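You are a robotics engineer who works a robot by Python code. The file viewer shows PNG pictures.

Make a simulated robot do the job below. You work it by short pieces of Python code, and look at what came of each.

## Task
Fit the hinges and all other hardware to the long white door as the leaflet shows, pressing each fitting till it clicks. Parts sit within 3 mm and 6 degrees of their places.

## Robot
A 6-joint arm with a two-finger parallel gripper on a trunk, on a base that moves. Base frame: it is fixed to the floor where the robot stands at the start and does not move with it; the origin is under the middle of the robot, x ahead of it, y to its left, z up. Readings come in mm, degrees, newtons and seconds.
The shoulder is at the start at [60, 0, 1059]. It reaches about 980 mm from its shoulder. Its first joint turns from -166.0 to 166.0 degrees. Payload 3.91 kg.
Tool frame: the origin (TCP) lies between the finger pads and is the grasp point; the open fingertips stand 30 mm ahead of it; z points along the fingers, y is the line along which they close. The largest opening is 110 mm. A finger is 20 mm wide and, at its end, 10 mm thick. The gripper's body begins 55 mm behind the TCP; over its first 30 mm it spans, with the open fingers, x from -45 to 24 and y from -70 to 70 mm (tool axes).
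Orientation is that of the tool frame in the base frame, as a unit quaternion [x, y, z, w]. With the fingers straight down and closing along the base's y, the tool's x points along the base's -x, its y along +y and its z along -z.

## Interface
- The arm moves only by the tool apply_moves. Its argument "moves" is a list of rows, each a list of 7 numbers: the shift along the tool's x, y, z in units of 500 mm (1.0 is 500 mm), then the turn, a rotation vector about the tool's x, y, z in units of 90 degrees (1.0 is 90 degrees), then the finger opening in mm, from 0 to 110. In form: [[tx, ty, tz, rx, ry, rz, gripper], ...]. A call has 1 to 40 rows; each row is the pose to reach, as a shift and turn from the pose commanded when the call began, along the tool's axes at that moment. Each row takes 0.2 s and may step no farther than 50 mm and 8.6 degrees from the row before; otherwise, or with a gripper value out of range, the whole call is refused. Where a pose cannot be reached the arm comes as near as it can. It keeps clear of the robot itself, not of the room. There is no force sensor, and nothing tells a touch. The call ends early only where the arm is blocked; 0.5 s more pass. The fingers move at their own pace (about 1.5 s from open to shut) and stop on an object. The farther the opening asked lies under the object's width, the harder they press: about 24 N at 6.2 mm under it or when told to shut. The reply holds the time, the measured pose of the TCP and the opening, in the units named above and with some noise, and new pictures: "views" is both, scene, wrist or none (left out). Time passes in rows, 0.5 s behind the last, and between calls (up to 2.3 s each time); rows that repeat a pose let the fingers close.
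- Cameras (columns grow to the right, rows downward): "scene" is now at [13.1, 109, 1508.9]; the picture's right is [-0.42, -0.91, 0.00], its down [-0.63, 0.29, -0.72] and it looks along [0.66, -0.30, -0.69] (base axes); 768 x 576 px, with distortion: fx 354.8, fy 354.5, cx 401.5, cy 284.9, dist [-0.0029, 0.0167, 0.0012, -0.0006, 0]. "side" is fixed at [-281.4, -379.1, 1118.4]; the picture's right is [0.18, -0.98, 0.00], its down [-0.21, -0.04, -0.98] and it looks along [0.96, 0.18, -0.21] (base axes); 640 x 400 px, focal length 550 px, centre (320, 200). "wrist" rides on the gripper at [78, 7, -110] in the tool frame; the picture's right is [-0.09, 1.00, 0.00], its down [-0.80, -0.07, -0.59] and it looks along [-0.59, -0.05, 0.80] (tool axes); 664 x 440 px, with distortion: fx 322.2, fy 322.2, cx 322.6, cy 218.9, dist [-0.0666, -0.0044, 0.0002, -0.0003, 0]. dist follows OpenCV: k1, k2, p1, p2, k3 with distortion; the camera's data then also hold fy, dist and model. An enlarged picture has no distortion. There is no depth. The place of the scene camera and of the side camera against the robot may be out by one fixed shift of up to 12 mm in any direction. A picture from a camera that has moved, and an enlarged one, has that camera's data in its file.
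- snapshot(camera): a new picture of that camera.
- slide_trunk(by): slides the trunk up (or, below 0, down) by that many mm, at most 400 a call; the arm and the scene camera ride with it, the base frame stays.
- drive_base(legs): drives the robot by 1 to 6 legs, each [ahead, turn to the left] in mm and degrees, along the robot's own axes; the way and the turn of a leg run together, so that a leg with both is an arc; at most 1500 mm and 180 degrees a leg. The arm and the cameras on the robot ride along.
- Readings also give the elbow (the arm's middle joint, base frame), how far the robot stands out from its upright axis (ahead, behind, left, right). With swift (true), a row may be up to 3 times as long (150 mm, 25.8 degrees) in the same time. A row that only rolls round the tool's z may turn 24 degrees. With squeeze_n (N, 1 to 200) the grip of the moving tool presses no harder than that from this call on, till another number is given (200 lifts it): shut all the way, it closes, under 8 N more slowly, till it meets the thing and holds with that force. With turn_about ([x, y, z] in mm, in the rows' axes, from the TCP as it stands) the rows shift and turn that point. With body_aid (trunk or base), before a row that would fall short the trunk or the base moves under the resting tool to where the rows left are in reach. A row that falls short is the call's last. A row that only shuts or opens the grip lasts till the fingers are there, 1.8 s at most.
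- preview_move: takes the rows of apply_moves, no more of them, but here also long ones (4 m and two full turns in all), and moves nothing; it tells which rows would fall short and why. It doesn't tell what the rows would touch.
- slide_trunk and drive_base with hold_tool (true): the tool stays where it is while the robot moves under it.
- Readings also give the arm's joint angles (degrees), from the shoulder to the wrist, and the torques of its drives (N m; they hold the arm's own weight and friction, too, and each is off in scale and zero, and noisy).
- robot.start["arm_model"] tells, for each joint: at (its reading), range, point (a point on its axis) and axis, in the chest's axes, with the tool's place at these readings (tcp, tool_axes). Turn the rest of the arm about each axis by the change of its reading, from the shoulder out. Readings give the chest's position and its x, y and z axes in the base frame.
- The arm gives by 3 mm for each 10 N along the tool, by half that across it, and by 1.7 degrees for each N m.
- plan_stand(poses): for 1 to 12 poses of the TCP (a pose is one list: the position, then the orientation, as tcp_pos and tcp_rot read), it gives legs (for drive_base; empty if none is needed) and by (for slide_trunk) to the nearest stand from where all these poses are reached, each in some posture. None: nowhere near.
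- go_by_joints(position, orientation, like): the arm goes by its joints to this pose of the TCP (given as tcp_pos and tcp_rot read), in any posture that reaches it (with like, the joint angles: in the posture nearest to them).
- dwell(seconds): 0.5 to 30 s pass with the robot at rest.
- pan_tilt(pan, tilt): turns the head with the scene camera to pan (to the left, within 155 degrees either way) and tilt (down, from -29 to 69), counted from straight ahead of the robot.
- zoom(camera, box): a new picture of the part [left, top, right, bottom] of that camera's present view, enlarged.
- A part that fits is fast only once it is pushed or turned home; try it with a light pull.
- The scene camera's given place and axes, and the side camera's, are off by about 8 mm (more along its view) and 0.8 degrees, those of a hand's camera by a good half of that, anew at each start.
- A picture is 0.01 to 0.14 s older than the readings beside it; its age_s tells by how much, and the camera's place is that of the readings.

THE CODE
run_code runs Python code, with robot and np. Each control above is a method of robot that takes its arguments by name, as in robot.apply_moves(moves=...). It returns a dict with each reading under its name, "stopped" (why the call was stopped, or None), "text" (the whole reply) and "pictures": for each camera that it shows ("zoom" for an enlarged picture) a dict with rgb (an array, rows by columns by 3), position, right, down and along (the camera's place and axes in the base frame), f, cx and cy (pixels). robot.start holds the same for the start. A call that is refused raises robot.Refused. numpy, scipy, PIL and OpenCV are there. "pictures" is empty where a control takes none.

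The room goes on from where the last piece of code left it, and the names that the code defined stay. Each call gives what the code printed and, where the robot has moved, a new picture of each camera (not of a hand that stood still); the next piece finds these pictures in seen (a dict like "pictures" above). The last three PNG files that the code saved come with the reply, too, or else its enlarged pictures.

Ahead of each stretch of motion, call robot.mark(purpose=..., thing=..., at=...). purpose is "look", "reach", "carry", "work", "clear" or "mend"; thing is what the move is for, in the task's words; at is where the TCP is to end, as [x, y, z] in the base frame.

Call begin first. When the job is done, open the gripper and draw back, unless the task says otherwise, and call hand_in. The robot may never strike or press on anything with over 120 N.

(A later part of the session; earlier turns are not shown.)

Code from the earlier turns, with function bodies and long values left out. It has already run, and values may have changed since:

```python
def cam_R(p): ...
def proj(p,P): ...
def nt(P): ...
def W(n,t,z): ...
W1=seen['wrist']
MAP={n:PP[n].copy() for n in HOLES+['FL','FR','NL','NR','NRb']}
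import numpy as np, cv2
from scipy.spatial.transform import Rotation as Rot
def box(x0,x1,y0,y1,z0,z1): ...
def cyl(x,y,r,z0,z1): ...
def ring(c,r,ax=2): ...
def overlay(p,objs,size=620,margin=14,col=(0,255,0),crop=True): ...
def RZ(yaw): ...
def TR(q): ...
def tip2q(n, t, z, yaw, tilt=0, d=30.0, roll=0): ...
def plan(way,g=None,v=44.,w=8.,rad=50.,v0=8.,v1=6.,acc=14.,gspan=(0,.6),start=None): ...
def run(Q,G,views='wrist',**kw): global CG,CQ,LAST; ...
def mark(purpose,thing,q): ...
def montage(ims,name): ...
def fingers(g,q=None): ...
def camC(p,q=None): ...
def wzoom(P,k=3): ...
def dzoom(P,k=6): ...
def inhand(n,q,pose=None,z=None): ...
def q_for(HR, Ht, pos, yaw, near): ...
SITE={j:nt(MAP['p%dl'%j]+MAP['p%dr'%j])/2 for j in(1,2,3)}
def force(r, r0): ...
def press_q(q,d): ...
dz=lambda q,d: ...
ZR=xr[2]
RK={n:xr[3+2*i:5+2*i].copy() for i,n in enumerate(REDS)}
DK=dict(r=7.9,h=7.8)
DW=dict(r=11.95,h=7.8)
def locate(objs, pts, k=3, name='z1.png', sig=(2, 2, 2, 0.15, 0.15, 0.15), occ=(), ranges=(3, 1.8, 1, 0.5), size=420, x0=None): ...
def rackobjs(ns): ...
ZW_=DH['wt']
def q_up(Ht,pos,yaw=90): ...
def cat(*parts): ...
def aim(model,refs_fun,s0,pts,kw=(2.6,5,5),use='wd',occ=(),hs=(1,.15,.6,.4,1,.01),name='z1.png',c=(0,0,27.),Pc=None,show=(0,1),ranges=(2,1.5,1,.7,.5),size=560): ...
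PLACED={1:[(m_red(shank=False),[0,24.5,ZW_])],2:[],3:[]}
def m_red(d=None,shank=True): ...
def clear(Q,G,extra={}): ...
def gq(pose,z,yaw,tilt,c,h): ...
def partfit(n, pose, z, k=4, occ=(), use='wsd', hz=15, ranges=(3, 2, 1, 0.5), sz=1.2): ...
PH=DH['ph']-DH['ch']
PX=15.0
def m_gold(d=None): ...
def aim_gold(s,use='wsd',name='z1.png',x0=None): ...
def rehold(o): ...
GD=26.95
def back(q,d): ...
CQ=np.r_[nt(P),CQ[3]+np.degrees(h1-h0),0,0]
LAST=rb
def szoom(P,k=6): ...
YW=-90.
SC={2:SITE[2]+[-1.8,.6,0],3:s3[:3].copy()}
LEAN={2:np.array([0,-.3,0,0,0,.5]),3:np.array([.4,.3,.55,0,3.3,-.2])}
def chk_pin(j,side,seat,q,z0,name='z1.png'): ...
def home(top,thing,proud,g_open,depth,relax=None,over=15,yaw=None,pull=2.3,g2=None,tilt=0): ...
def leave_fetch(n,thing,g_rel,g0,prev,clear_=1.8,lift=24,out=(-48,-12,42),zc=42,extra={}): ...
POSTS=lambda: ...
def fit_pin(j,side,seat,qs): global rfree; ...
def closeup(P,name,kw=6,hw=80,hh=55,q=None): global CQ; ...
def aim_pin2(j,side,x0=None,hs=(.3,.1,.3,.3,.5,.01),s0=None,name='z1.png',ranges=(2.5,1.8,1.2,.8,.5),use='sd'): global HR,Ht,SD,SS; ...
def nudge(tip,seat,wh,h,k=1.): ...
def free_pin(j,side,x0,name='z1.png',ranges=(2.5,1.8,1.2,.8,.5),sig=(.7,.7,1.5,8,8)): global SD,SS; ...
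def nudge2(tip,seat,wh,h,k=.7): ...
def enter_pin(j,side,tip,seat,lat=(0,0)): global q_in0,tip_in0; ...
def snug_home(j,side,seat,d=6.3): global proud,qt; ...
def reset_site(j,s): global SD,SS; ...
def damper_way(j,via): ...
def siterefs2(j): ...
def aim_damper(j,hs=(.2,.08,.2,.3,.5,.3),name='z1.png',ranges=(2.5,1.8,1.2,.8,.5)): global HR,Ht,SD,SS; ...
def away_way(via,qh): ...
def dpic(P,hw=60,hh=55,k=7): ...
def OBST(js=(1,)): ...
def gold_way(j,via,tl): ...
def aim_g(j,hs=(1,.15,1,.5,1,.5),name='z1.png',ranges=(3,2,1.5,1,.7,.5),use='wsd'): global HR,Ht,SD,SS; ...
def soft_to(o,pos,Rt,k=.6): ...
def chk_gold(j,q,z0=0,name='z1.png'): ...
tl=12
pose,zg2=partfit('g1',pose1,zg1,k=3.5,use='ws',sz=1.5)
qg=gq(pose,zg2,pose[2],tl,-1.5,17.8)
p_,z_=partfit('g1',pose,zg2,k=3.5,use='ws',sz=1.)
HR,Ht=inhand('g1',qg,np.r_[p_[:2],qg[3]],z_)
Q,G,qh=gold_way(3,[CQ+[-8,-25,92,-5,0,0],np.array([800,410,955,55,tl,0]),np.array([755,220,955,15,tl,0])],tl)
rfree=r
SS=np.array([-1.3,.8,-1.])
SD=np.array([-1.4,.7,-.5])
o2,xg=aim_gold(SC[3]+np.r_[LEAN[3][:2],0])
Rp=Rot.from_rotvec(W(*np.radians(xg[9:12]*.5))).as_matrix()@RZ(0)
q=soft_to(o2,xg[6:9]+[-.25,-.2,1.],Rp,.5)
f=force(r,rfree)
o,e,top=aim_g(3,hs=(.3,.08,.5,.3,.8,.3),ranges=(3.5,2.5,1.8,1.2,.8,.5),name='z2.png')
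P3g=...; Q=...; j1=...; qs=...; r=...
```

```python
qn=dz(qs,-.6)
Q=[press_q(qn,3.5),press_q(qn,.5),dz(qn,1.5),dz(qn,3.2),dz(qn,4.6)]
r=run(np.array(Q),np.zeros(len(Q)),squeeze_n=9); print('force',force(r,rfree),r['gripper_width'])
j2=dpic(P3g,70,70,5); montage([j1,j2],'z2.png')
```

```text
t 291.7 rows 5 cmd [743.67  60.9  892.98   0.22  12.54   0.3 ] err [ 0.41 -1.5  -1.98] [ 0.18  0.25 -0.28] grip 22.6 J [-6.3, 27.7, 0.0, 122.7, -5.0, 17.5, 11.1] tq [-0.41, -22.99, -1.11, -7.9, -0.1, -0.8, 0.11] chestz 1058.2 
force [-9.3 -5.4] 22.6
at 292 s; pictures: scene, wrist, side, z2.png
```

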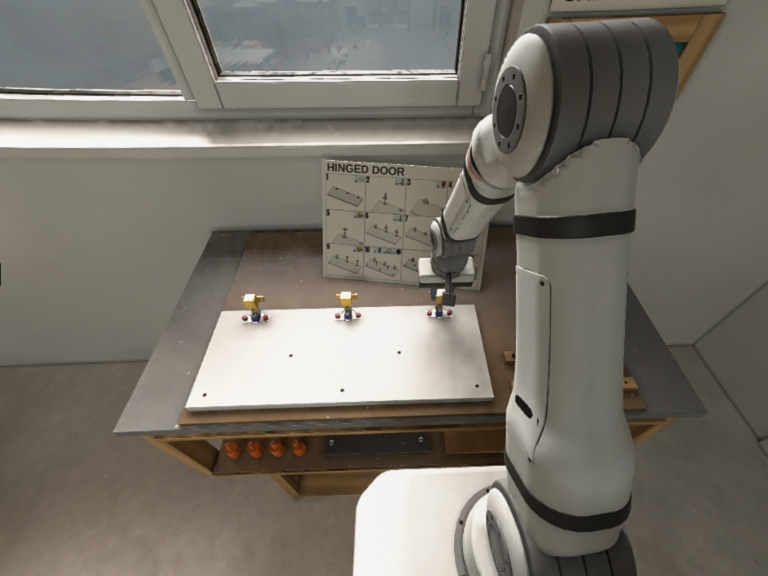

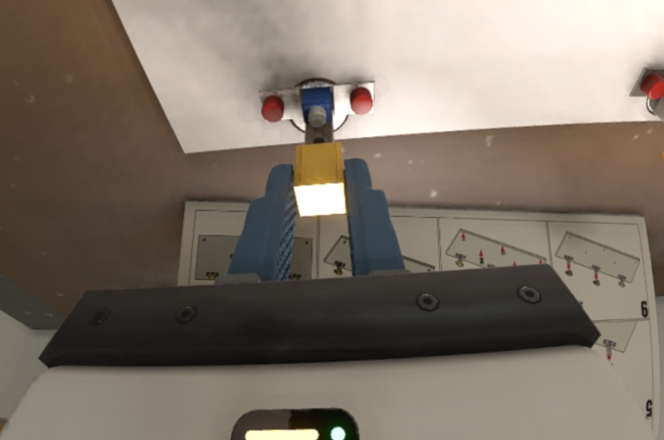

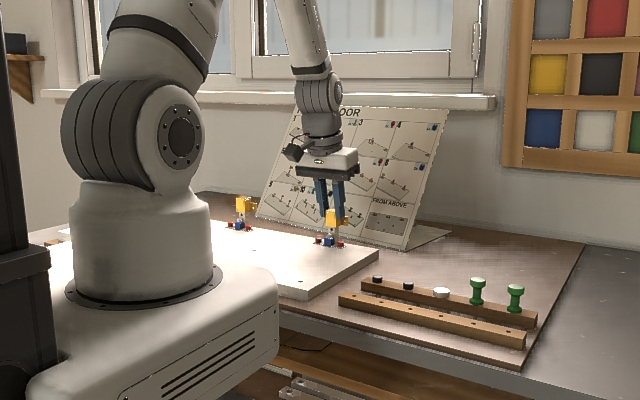

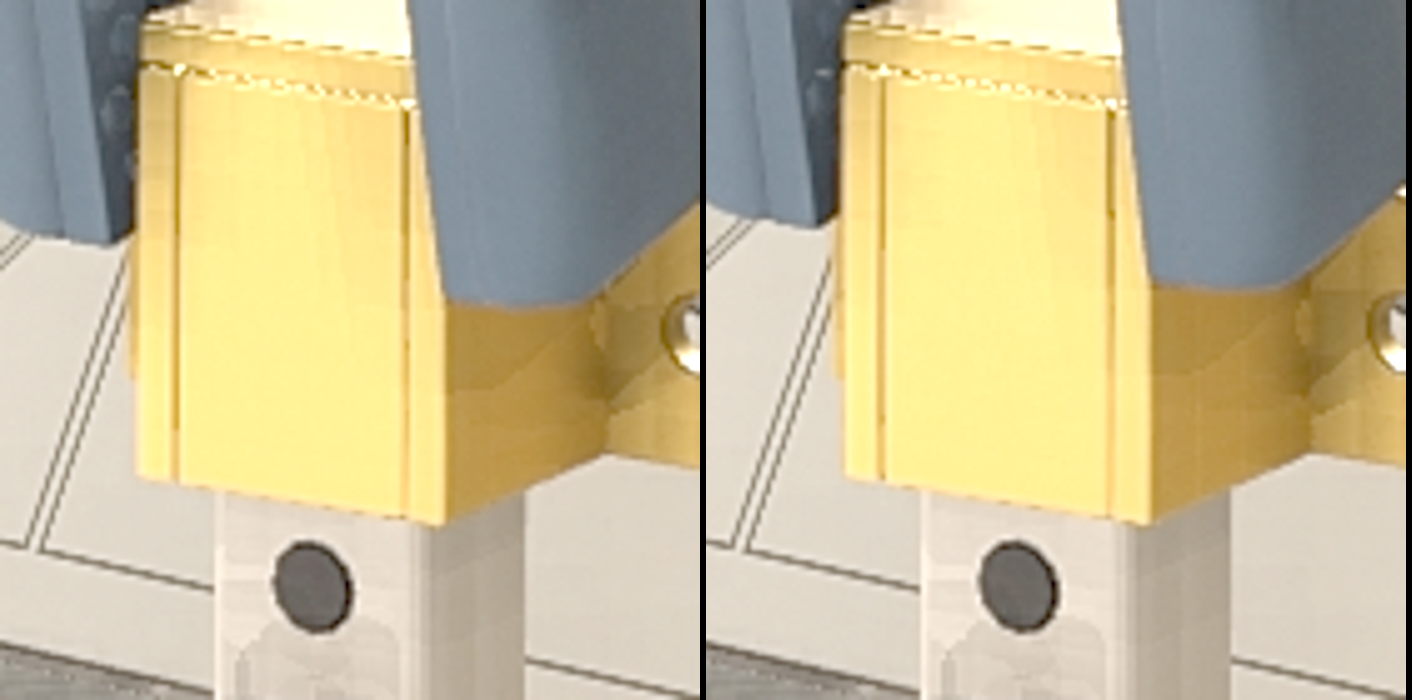

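```python
PLACED[3].append((m_gold(),[PX+LEAN[3][0],LEAN[3][1],PH-GD+.5]))
a=robot.zoom(camera='side',box=[290,172,410,247])['pictures']['zoom']['rgb']
b=robot.zoom(camera='scene',box=[356,240,492,300])['pictures']['zoom']['rgb']
c=robot.zoom(camera='wrist',box=[180,195,330,295])['pictures']['zoom']['rgb'][::-1,::-1]
f=lambda im:(np.clip(im/np.percentile(im,99),0,1)*255).astype(np.uint8)
montage([cv2.resize(f(a),None,fx=1.5,fy=1.5,interpolation=cv2.INTER_CUBIC),cv2.resize(f(c),None,fx=1.2,fy=1.2)],'z2.png'); montage([cv2.resize(f(b),None,fx=2,fy=2,interpolation=cv2.INTER_CUBIC)],'z3.png')
```

```text
at 292 s; pictures: z2.png, z3.png
```

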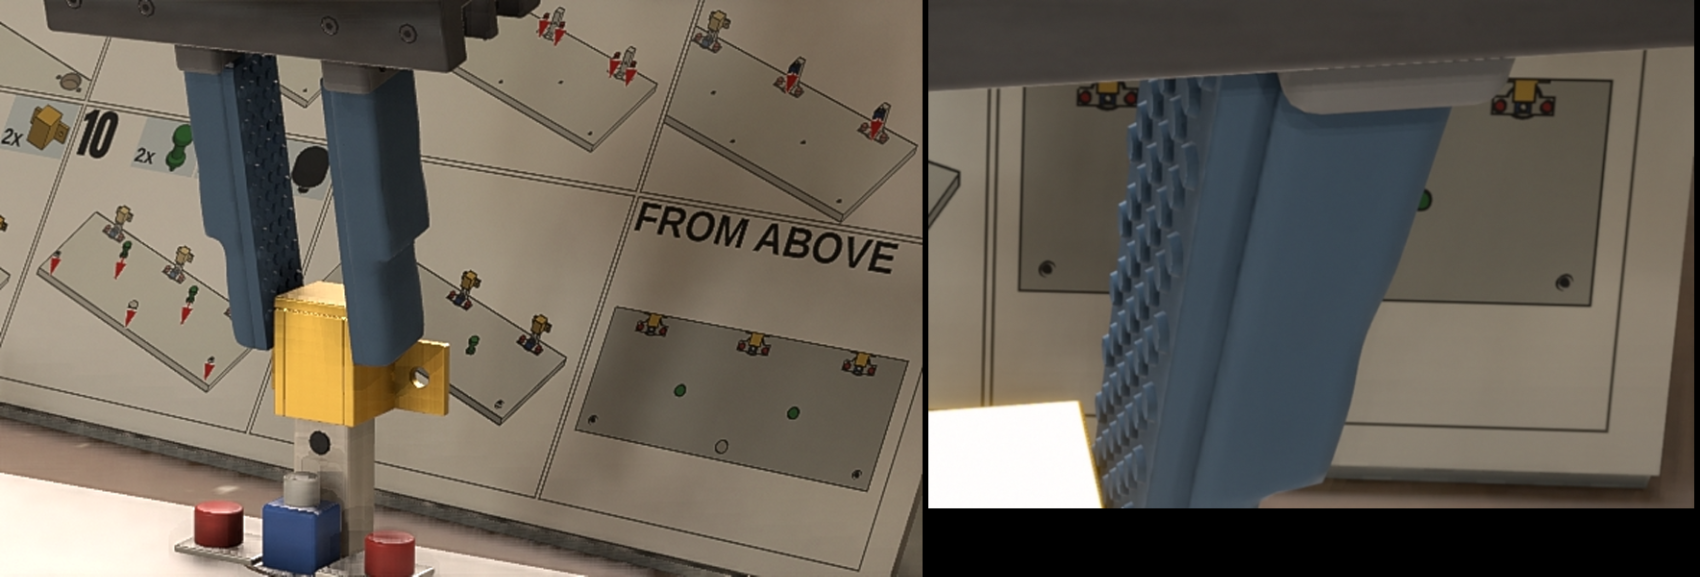

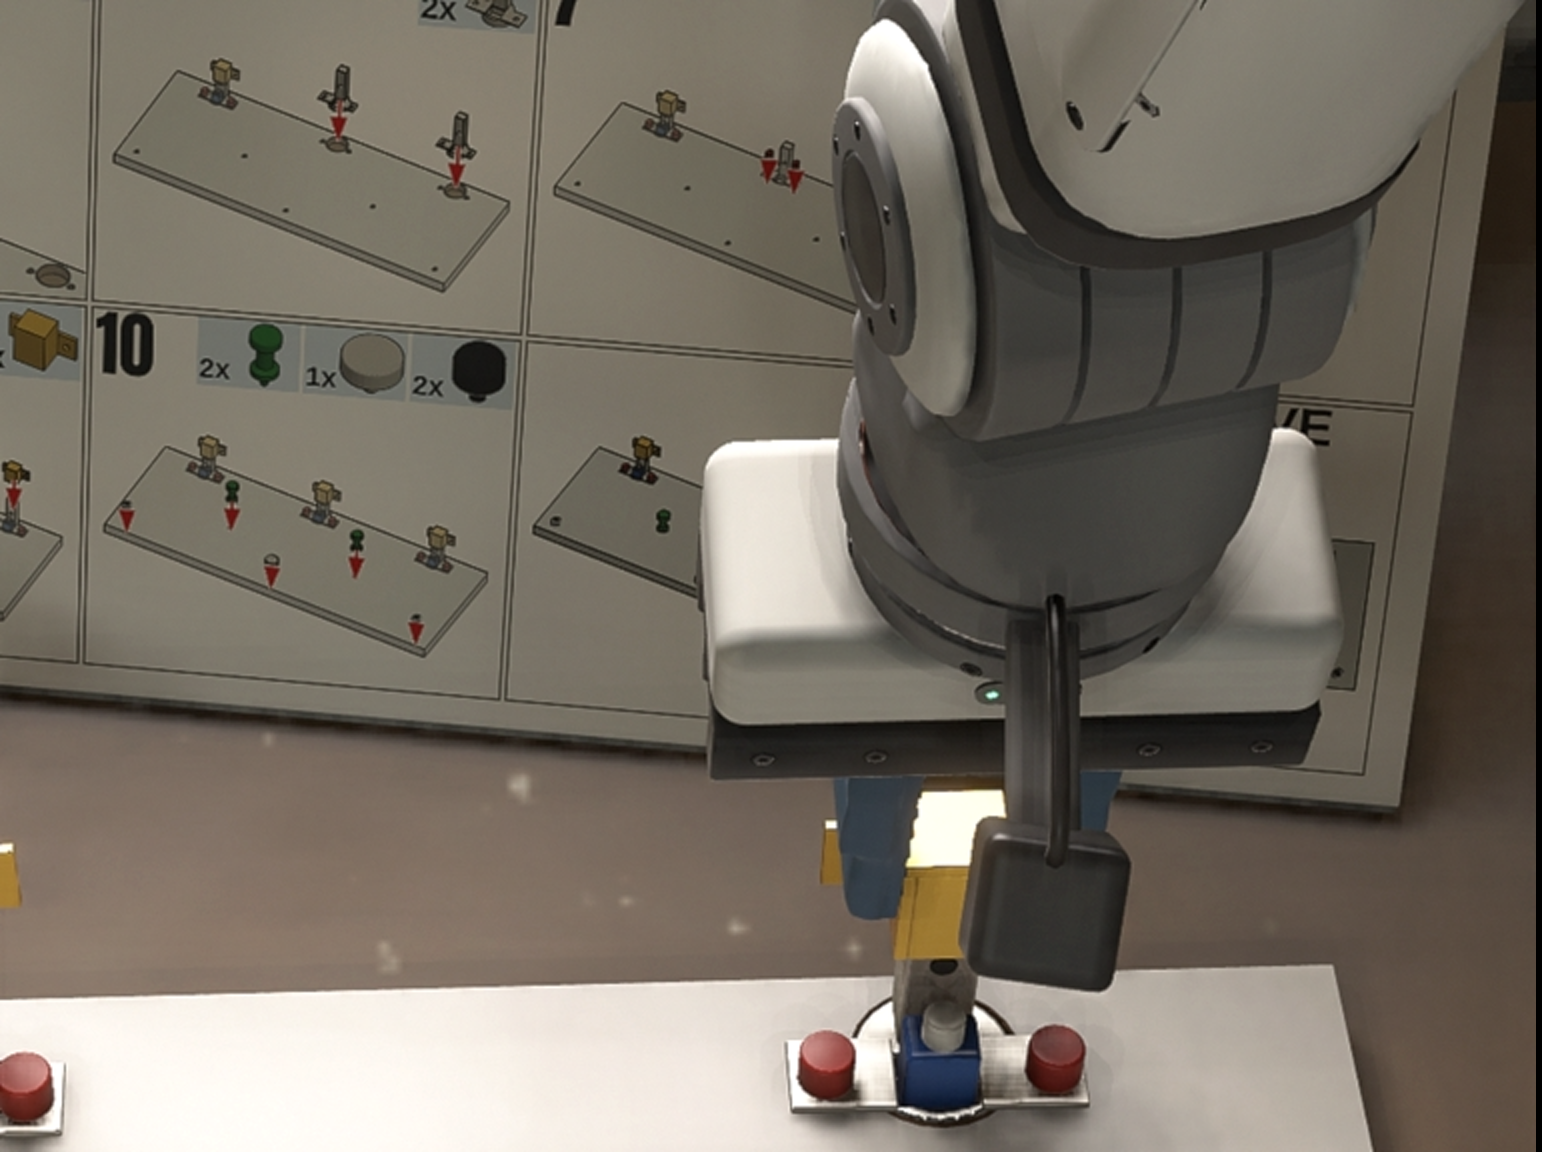

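```python
SH2=np.array([-.85,1.3,.8])
def rack_obst(skip=()):
    d={}
    for n in ('G1','G2','Wh','K1','K2'):
        if n in skip or n in GONE: continue
        rr,hh=(11,34.5) if n[0]=='G' else (12,8); d[n]=([RK[n][0]-rr,RK[n][1]-rr,800],[RK[n][0]+rr,RK[n][1]+rr,ZR+hh])
    return d
GONE=[]
base=np.r_[RK['G1'],ZR]+SH2; qg=tip2q(*(base+[0,0,23]),YW)
way=[back(CQ,22),back(CQ,42)+[-20,-20,0,-8,-2,0],np.array([650,-130,925,-62,3,0]),dz(qg,42),qg]
Q,G=plan(way,34,rad=[10,30,70,22],v1=2.5,acc=12); ob=OBST((1,2)); ob.update(rack_obst(('G1',))); J=clear(Q,G,ob)
mark('clear','gold plate',way[1]); r=run(np.array([CQ]),np.array([34.]),views='none',squeeze_n=200)
mark('reach','green knob',qg); r=run(Q,G)
sh=locate(rackobjs(['G1','Wh','K2']),[W(*RK['G1'],ZR+20),W(*RK['Wh'],ZR+4),W(*RK['K2'],ZR+4)],k=3,x0=SH2)
```

```text
16 rows {'leaf': (106, 'finger', 0), 'sill': (297, 'wrist', 0), 'wall': (331, 'finger', 0), 'door': (20, 'finger', 15), 'p1': (369, 'hand', 0), 'p2': (165, 'hand', 0), 'p3': (8, 'finger', 0), 'g1': (353, 'hand', 0), 'g2': (150, 'hand', 0), 'G2': (33, 'finger', 14), 'Wh': (35, 'finger', 15), 'K1': (83, 'finger', 8), 'K2': (75, 'finger', 10)} 
Jmin [ -6.5   19.07   0.   121.48  -7.8   18.89  11.13] Jmax [ 37.05  32.09   0.   128.5   -0.    31.45  53.04] max step [4.78 3.09 0.   2.13 1.16 2.63 5.47]
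t 292.5 rows 1 cmd [743.67  60.9  892.98   0.22  12.54   0.3 ] err [ 1.8  -1.49  0.72] [ 0.06  0.23 -0.3 ] grip 33.6 J [-6.3, 27.5, 0.0, 122.5, -5.1, 17.9, 11.2] tq [-0.55, -18.45, -1.13, -6.06, -0.01, -0.19, 0.09] chestz 1058.3 
t 296.2 rows 16 cmd [ 620.82 -253.61  857.49  -90.      0.      0.  ] err [ 1.38 -0.65 -0.39] [ 0.54  0.19 -0.16] grip 33.6 J [37.2, 32.1, 0.0, 121.4, 0.5, 26.8, 52.6] tq [-0.46, -20.14, -0.9, -4.99, -0.05, 0.15, 0.13] chestz 1058.2 
  fit n 316 median err mm 0.05
shift [-1.7   1.79 -0.  ] rot [-0.14  0.02  0.14] sd [0.04 0.06 0.18]
at 296 s; pictures: scene, wrist, side, z1.png
```

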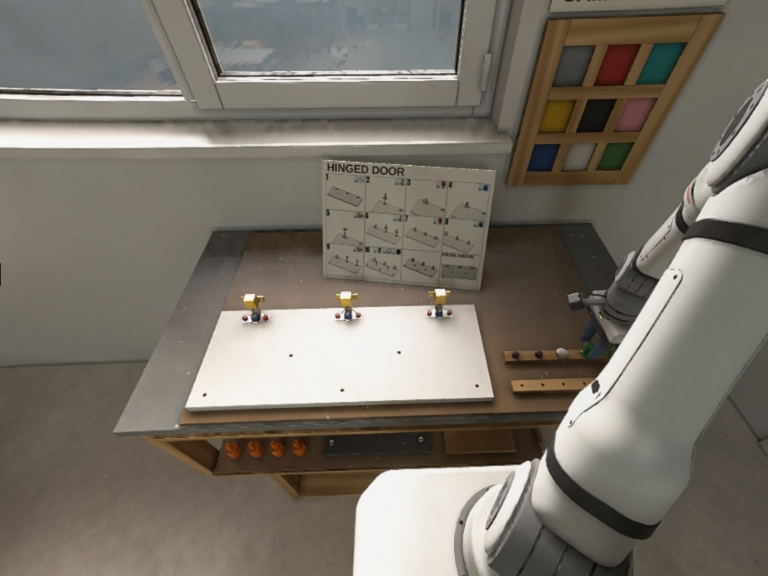

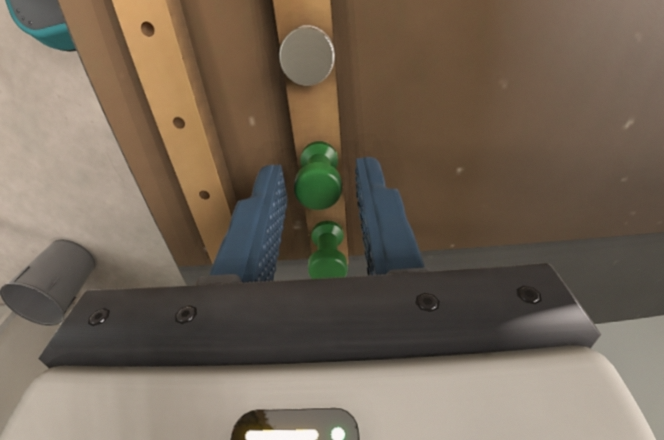

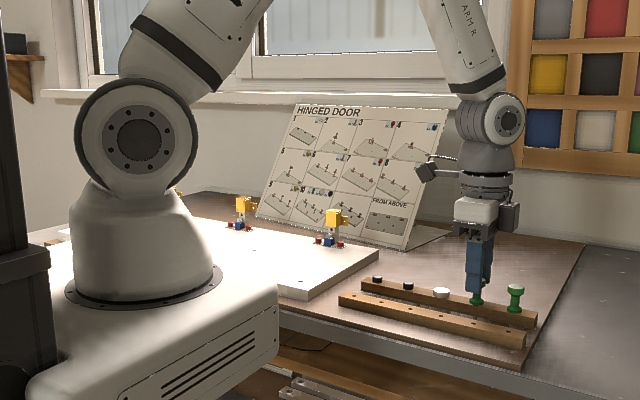

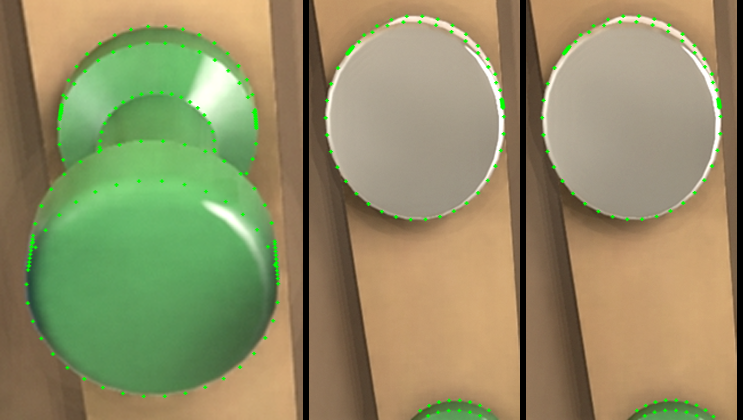

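```python
qg=CQ+[-.7,.3,0,0,0,0]
r=run(np.array([qg,qg]),np.array([34.,0]),views='none'); print(r['gripper_width'])
base=np.r_[RK['G1'],ZR]+sh; R_=TR(qg)[1]; HR=R_.T@RZ(0); Ht=R_.T@(W(*base)-TR(qg)[0]); Ht[1]=0; print(Ht)
GONE.append('G1')
HC={n:nt(MAP[n])+[-1.2,.2,-.5] for n in('kL','kR','cap','bL','bR')}
def carry_to(n,thing,hov=24,first=18,zp=50,via=None,tilt=0,yaw=YW):
    qh=q_for(HR,Ht,HC[n]+[0,0,hov],0,[yaw,tilt,0]) if tilt else q_up(Ht,HC[n]+[0,0,hov],yaw)
    mark('carry',thing,dz(qh,-hov))
    Q1,G1=plan([dz(CQ,first)],0,v=10,v0=4,v1=10)
    Q2,G2=plan([dz(CQ,zp)]+(via or [])+[dz(qh,zp-hov+2),qh],0,start=Q1[-1],v0=12,rad=[22]+[60]*len(via or [])+[18],v1=4)
    return cat((Q1,G1),(Q2,G2))
Q,G=carry_to('kR','green knob'); ob=OBST((1,2,3)); ob.update(rack_obst()); J=clear(Q,G,ob)
if 19<r['gripper_width']<23:
    r=run(Q,G); rfree=r
    Pk=TR(CQ)[0]+TR(CQ)[1]@Ht
    closeup(Pk,'z2.png',kw=3.5,hw=90,hh=85)
```

```text
t 297.0 rows 2 cmd [ 620.12 -253.31  857.49  -90.      0.      0.  ] err [ 1.68 -2.39  2.31] [ 0.29  0.22 -0.32] grip 20.6 J [37.3, 32.1, 0.0, 121.5, 0.5, 26.7, 52.6] tq [-0.38, -19.79, -1.01, -5.42, 0.1, 0.22, 0.03] chestz 1058.2 
20.6
[ 0.19  0.   53.8 ]
15 rows {'leaf': (186, 'hand', 7), 'sill': (346, 'hand', 12), 'wall': (382, 'hand', 14), 'door': (28, 'finger', 0), 'p1': (273, 'cam', 14), 'p2': (116, 'hand', 14), 'p3': (101, 'hand', 10), 'g1': (258, 'cam', 14), 'g2': (103, 'hand', 14), 'g3': (92, 'hand', 14), 'G2': (32, 'finger', 0), 'Wh': (39, 'finger', 0), 'K1': (67, 'finger', 6), 'K2': (67, 'finger', 5)} 
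Jmin [-21.73  18.1    0.   121.48  -0.    25.7   53.02] Jmax [ 37.07  30.96   0.   134.76   0.01  31.88 111.82] max step [6.71 2.98 0.   3.61 0.   2.44 6.71]
t 300.5 rows 15 cmd [635.35 159.69 884.05 -90.     0.     0.  ] err [ 0.5  -2.26  1.25] [ 0.41 -0.   -0.16] grip 20.6 J [-21.5, 24.4, 0.0, 129.7, 0.8, 25.8, 111.1] tq [0.17, -17.75, -0.9, -4.83, 0.08, 0.09, 0.06] chestz 1058.3
at 300 s; pictures: scene, wrist, side, z2.png
```

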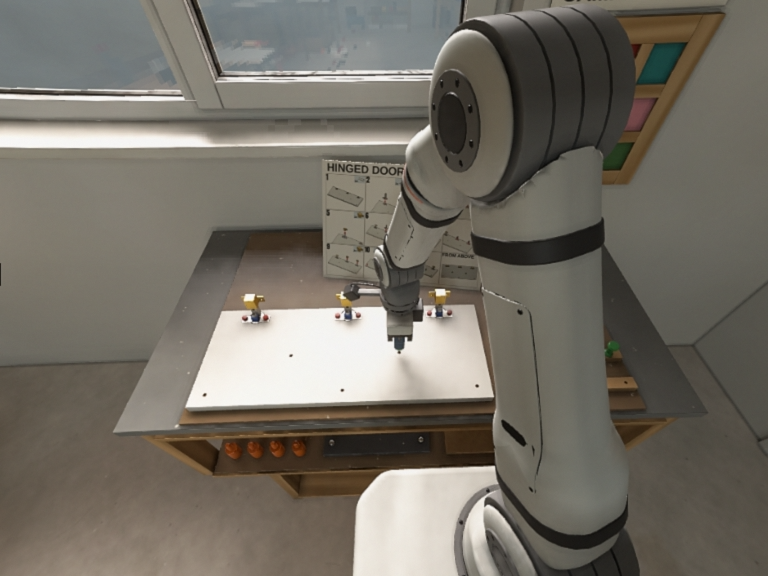

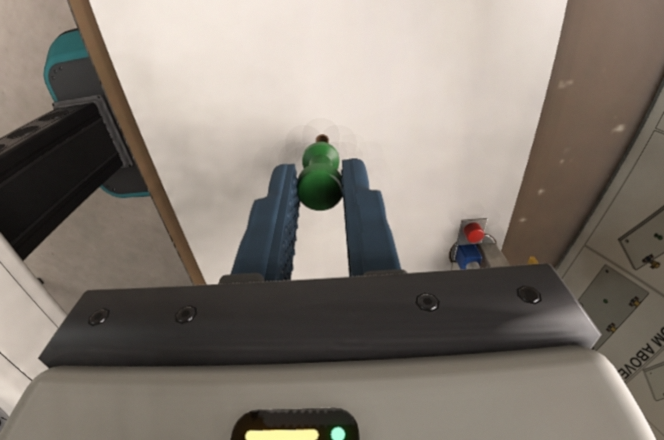

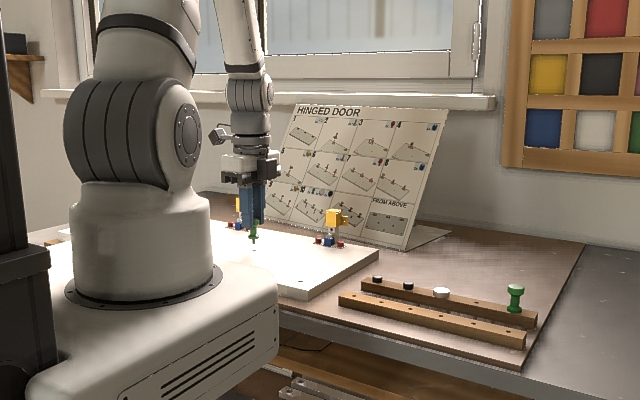

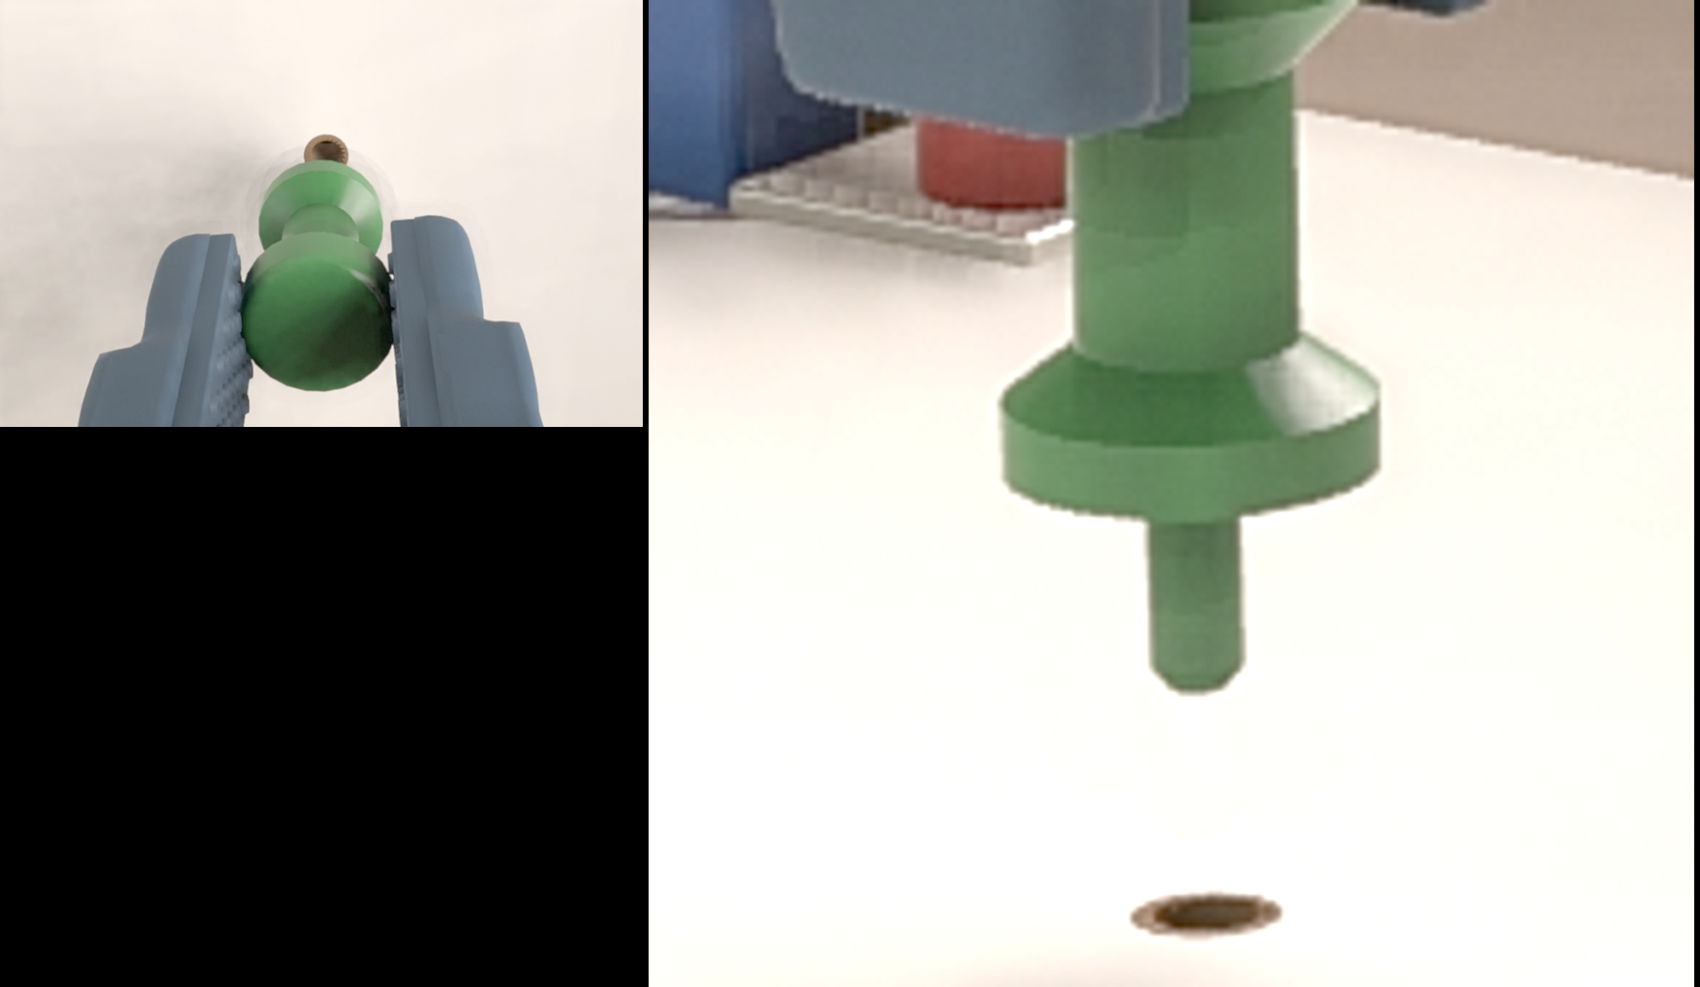

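```python
SL={'G':11.8,'W':11.8,'K':11.8}
def m_peg(k,shank=True):
    sl=SL[k]; b={'G':[cyl(0,0,9.91,0,4.0),cyl(0,0,5.7,8,23),cyl(0,0,10.83,27.5,34.0)],'W':[cyl(0,0,DW['r'],0,DW['h'])],'K':[cyl(0,0,DK['r'],0,DK['h'])]}[k]
    return b+([cyl(0,0,2.45,-sl+1,0),cyl(0,0,1.55,-sl,-sl+1)] if shank else [])
FILLED={}
def holerefs(n):
    o=nt(MAP[n])
    def f(s):
        L=[([ring([0,0,0],3.9)],RZ(0),W(*s))]
        for m in MAP:
            if m in HC and m!=n:
                d=nt(MAP[m])-o
                L.append((m_peg(FILLED[m],False),RZ(0),W(*(s+d))) if m in FILLED else ([ring([0,0,0],3.9)],RZ(0),W(*(s+d))))
        for j in (1,2,3):
            for sd_ in (-1,1): L.append((m_red(shank=False),RZ(0),W(*(s+SITE[j]-o+[0,24.5*sd_,ZW_]))))
        return L
    return f
def vis_w(P):
    b=camC(W1); c=cam_R(b)@(P-b['position']); u,v=proj(b,P)[0]
    return c[2]>50 and np.hypot(*c[:2])/c[2]<1.3 and 12<u<652 and 12<v<255
def aim_peg(k,n,hs=(1,.15,.6,.5,1,.01),use='wsd',name='z1.png',ranges=(3,2,1.5,1,.7,.5)):
    global HR,Ht,SS,SD
    s0=HC[n]; P,R=TR(CQ); Pb=P+R@Ht; pts=[(W(*s0)+Pb)/2+[0,0,8 if k=='G' else 2]]; kw=[3.5 if k=='G' else 4.5]
    for X in [MAP[m] for m in HC if m!=n]+[W(*(SITE[j]+[0,24.5*sd_,6])) for j in (1,2,3) for sd_ in (-1,1)]:
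        if vis_w(X) and len(pts)<4: pts.append(X); kw.append(5)
    slab=([box(-300,300,-600,600,-18,-1.2)],RZ(0),W(*s0))
    o,s,x=aim(m_peg(k),holerefs(n),s0,pts,kw=kw,use=use,occ=[slab],show=(0,),ranges=ranges,hs=hs,name=None if False else name,c=Ht+HR@[0,0,31 if k=='G' else 4],Pc=(W(*s0)+Pb)/2+[0,0,4])
    HC[n]=s; SS=x[12:15].copy(); SD=x[15:18].copy(); HR,Ht=rehold(o)
    e=nt(o[2]+o[1]@[0,0,-SL[k]])-s; print('TIP rel hole',e,'lean (n,t)',np.degrees(nt(o[1][:,2])[:2]),'Ht',Ht,len(pts))
    # close overlays
    pl=[wzoom(pts[0],kw[0])]+([szoom(W(*s)+[0,0,10])] if 's' in use else [])+([dzoom(W(*s)+[0,0,10])] if 'd' in use else []); sh_=[np.zeros(3)]+([SS] if 's' in use else [])+([SD] if 'd' in use else [])
    oc=[fingers(LAST['gripper_width']),slab]
    montage([overlay(dict(p,occ=oc,position=p['position']+W(*d)),[o,([ring([0,0,0],3.9)],RZ(0),W(*s))],560) for p,d in zip(pl,sh_)],name)
    return o,e
SS=np.array([-1.3,.5,-.5]); SD=np.array([-1.,.5,-.5])
o,e=aim_peg('G','kR')
```

```text
fit n 919 median err mm 0.12
in hand [ 0.3   0.03 -0.62 -0.01 -0.64 -0.  ] sd [0.15 0.07 0.22 0.17 0.23 0.01] 
site [636.18 160.28 806.2 ] change [ 0.82  0.4  -0.05] sd [0.08 0.13 0.22] rot [ 0.04 -0.    0.05] cams [-1.22  1.19 -0.47 -0.69  0.66 -0.68]
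TIP rel hole [-0.78 -0.58 12.87] lean (n,t) [-0.01  0.64] Ht [ 0.15  0.04 53.18] 2
at 300 s; pictures: z1.png
```

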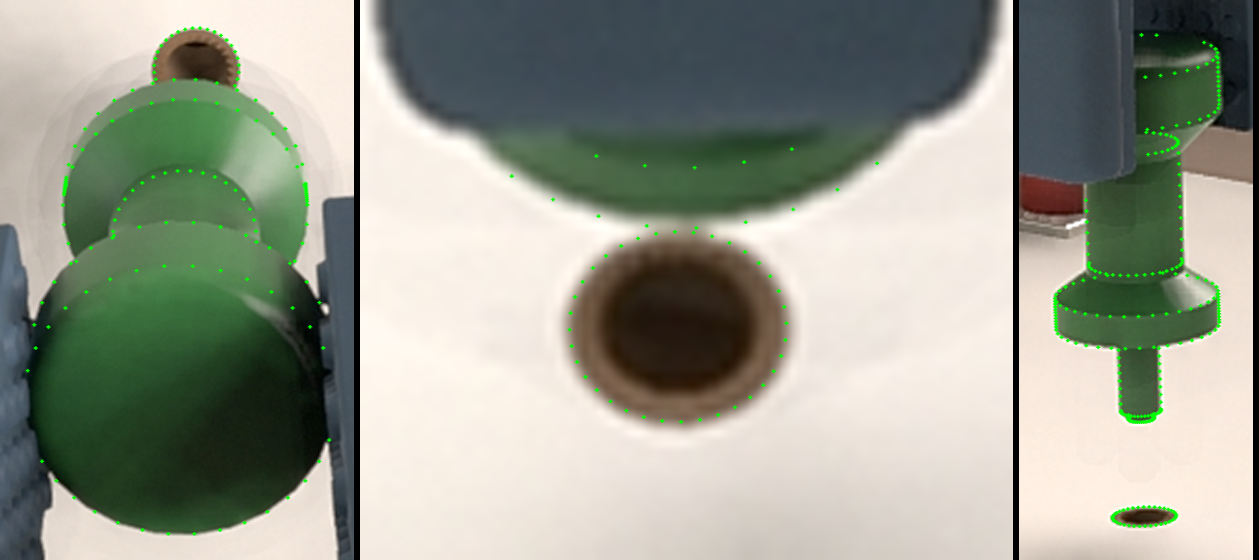

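```python
def low_hover(k,n,e,use='wsd',h=1.8,kk=.9):
    global rfree
    q=CQ+[-e[0]*kk,-e[1]*kk,h-e[2],0,0,0]
    r=run(np.array([np.r_[q[:2],CQ[2]*.45+q[2]*.55,q[3:]],q]),np.zeros(2)); rfree=r
    return aim_peg(k,n,hs=(.15,.05,.15,.15,.2,.01),use=use,name='z2.png',ranges=(2.5,1.8,1.2,.8,.5))
def push_in(k,n,e,thing,over=0,use='wsd'):
    global qs,hole_free
    hole_free=HC[n].copy(); qs=CQ+[-e[0]*.6,-e[1]*.6,-e[2]-SL[k],0,0,0]; mark('work',thing,qs)
    Q=[dz(qs,SL[k]-.5),dz(qs,SL[k]-3.5),dz(qs,4),dz(qs,-over)]
    r=run(np.array(Q),np.zeros(4)); print('force',force(r,rfree))
    return aim_peg(k,n,hs=(.2,.05,.8,.3,.6,.01),use=use,ranges=(3.5,2.5,1.8,1.2,.8,.5))
o,e=low_hover('G','kR',e)
if np.hypot(*e[:2])<.65: o,e=push_in('G','kR',e,'green knob')
```

```text
t 301.3 rows 2 cmd [636.06 160.21 872.98 -90.     0.     0.  ] err [ 0.96 -1.9   0.82] [ 0.32  0.06 -0.32] grip 20.6 J [-21.6, 26.1, 0.0, 129.6, 0.8, 24.2, 111.2] tq [0.23, -16.59, -0.89, -5.44, 0.16, 0.1, 0.09] chestz 1058.2 
  fit n 853 median err mm 0.12
in hand [ 0.03 -0.   -0.   -0.01 -0.03 -0.  ] sd [0.08 0.04 0.12 0.1  0.15 0.01] 
site [635.97 160.25 806.29] change [-0.21 -0.03  0.09] sd [0.09 0.19 0.18] rot [-0.   -0.06 -0.  ] cams [-1.24  1.12 -0.37 -0.6   0.75 -0.67]
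TIP rel hole [ 0.14 -0.02  1.71] lean (n,t) [-0.02  0.67] Ht [ 0.16  0.04 53.18] 2
t 302.4 rows 4 cmd [635.97 160.22 859.47 -90.     0.     0.  ] err [1.8  0.   5.43] [ 0.25 -0.03 -0.16] grip 20.6 J [-21.5, 27.6, 0.0, 129.6, 0.8, 22.8, 111.1] tq [0.23, -14.79, -1.1, -3.96, 0.21, -0.04, 0.05] chestz 1059.4 
force [4.5 8.3]
  fit n 637 median err mm 0.12
in hand [-0.04 -0.01  0.11  0.22  0.08  0.  ] sd [0.15 0.04 0.26 0.13 0.23 0.01] 
site [635.21 160.18 806.03] change [-0.76 -0.07 -0.26] sd [0.67 0.58 0.42] rot [ 0.02 -0.01  0.01] cams [-2.2   0.78 -0.39 -1.    0.96 -1.03]
TIP rel hole [  0.63   0.09 -11.65] lean (n,t) [0.19 0.59] Ht [ 0.17 -0.09 53.29] 1
at 302 s; pictures: scene, wrist, side, z2.png, z1.png
```

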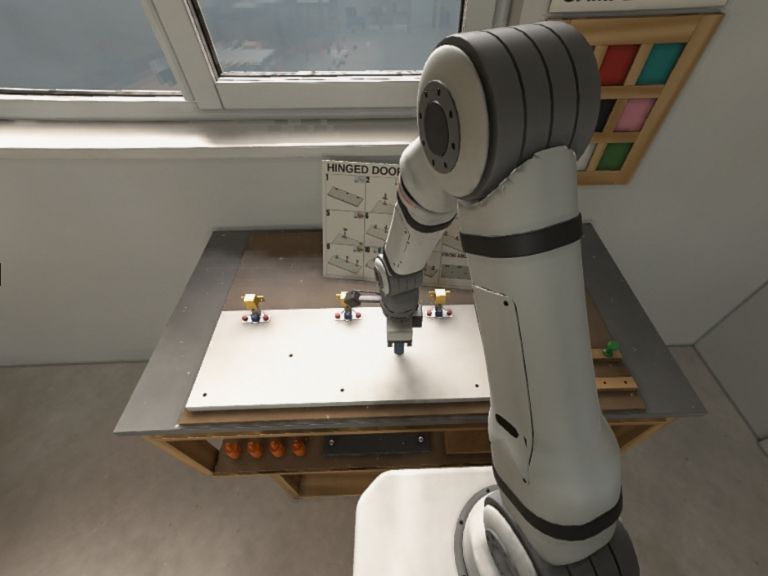

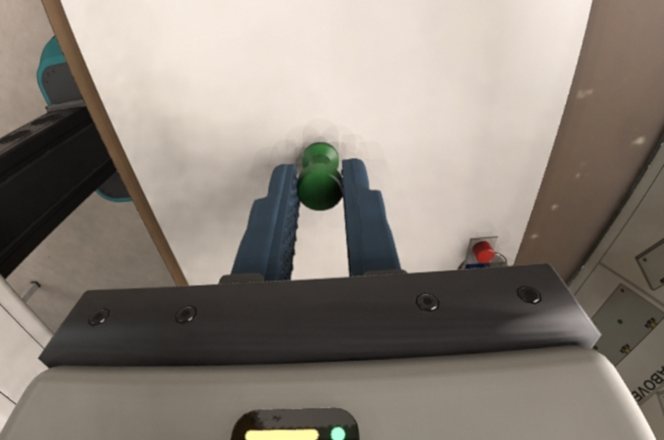

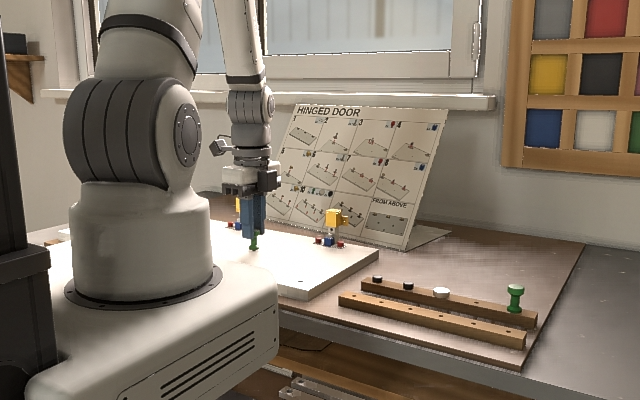

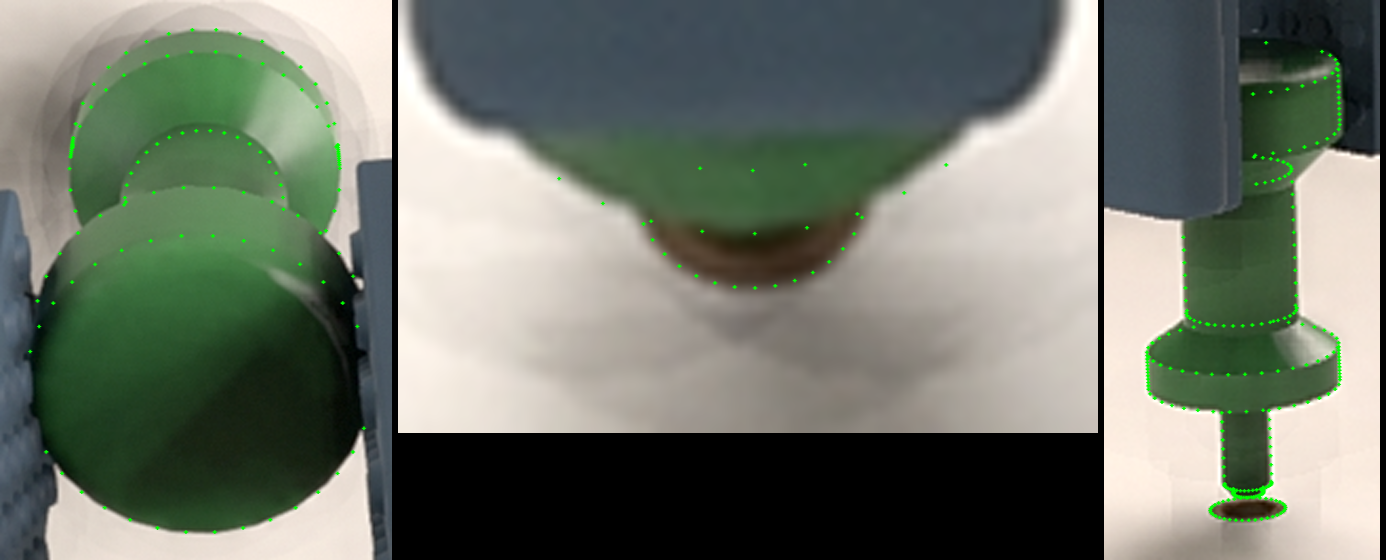

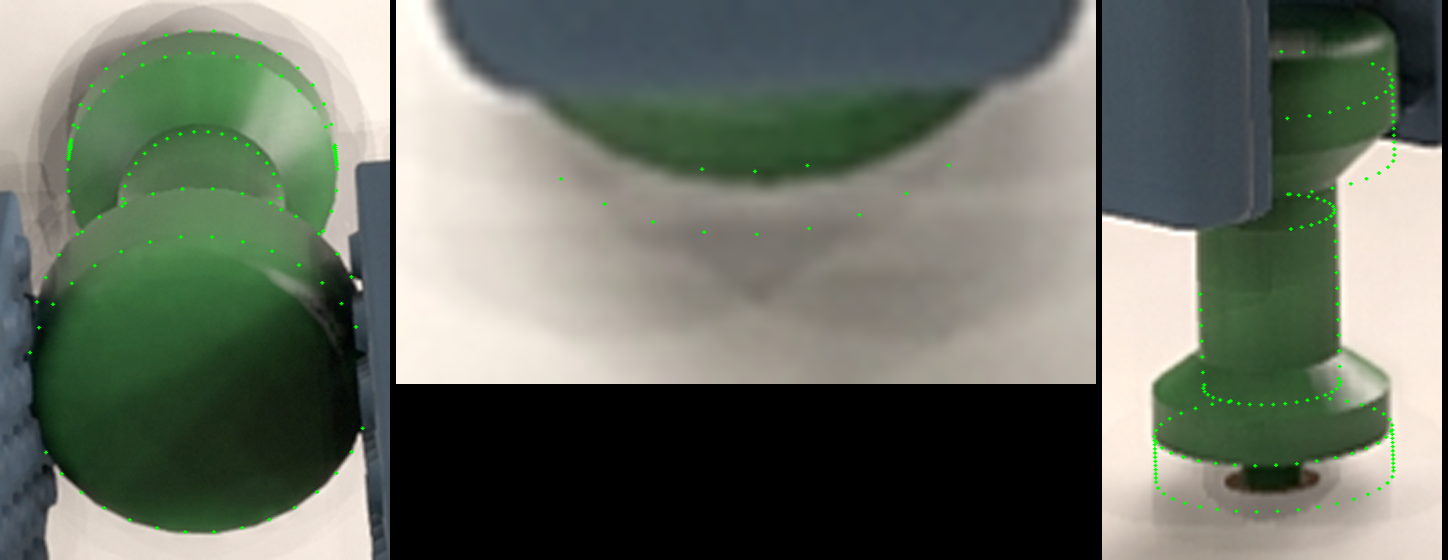

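```python
HC['kR']=hole_free.copy(); Pk=W(*nt(MAP['kR']))+[0,0,14]
k0=dpic(Pk,55,70,5)
r=run(np.array([dz(qs,-3.5),dz(qs,-7),dz(qs,-9)]),np.zeros(3)); print('force',force(r,rfree),r['gripper_width'])
k1=dpic(Pk,55,70,5); montage([k0,k1],'z2.png')
```

```text
t 303.5 rows 3 cmd [635.97 160.22 850.47 -90.     0.     0.  ] err [ 1.34 -1.58  8.33] [ 0.44 -0.16 -0.32] grip 20.7 J [-21.6, 28.5, 0.0, 129.6, 0.9, 21.7, 111.0] tq [-0.3, -10.55, -1.19, -3.0, 0.03, -0.26, 0.01] chestz 1059.2 
force [15.2 14. ] 20.7
at 304 s; pictures: scene, wrist, side, z2.png
```

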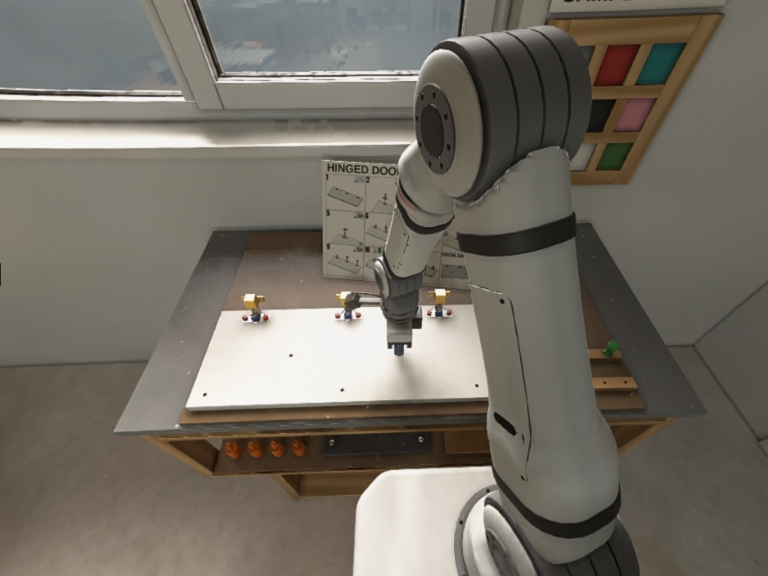

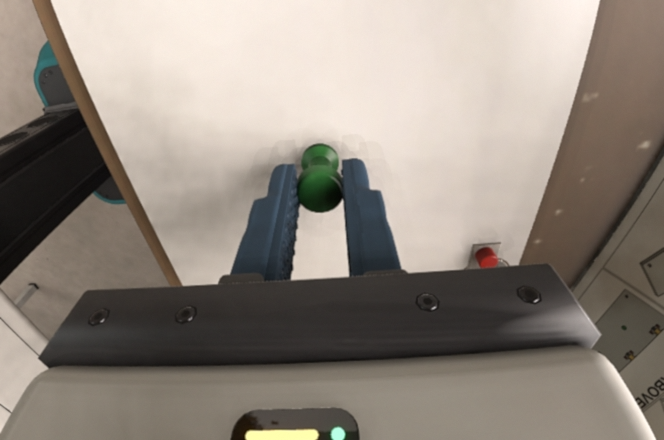

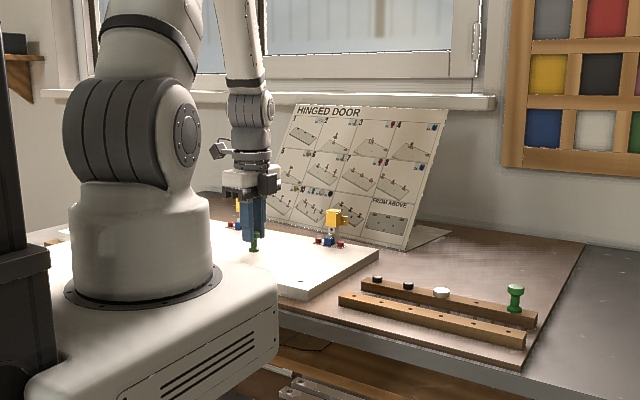

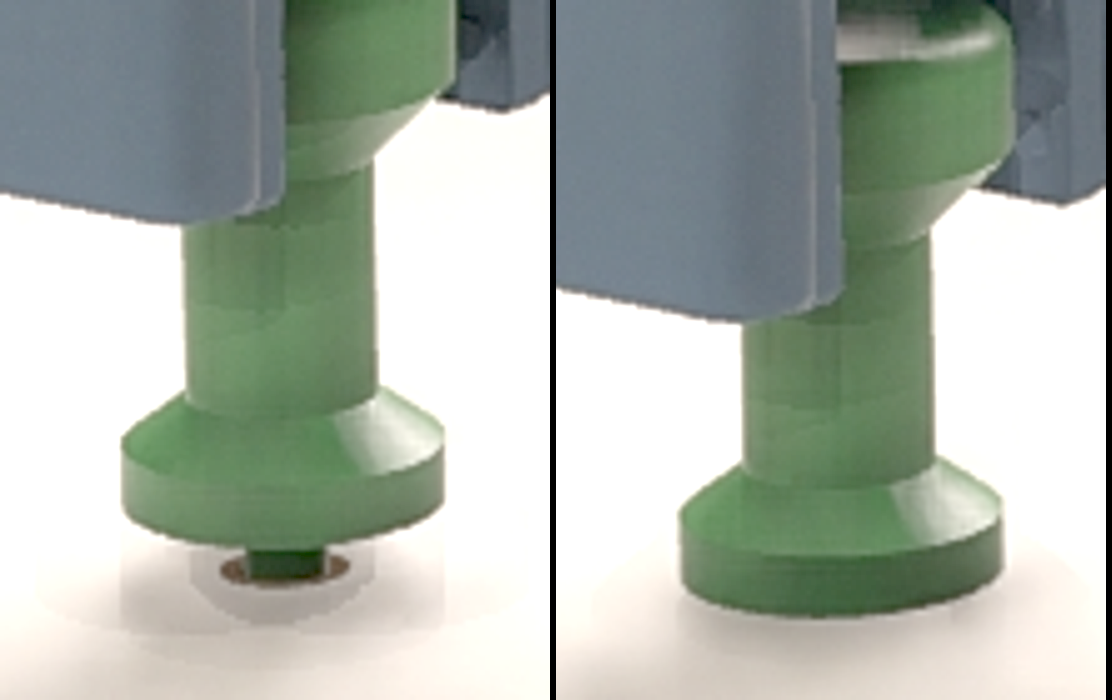

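```python
def light_pull(qn,sq=8,d=4.2):
    Q=[dz(qn,-3.5),dz(qn,-.5),dz(qn,1.5),dz(qn,3),dz(qn,d)]
    r=run(np.array(Q),np.zeros(len(Q)),squeeze_n=sq); print('force',force(r,rfree),r['gripper_width']); return r
r=light_pull(dz(qs,-1.4))
k2=dpic(Pk,55,70,5); montage([k1,k2],'z2.png')
```

```text
t 304.9 rows 5 cmd [635.97 160.22 862.27 -90.     0.     0.  ] err [ 1.88 -1.04 -0.27] [ 0.41 -0.   -0.32] grip 21.2 J [-21.6, 27.9, 0.0, 129.8, 0.9, 22.1, 111.1] tq [-0.1, -21.89, -1.1, -7.37, 0.11, 0.08, 0.01] chestz 1058.6 
force [-13.4 -11. ] 21.2
at 305 s; pictures: scene, wrist, side, z2.png
```

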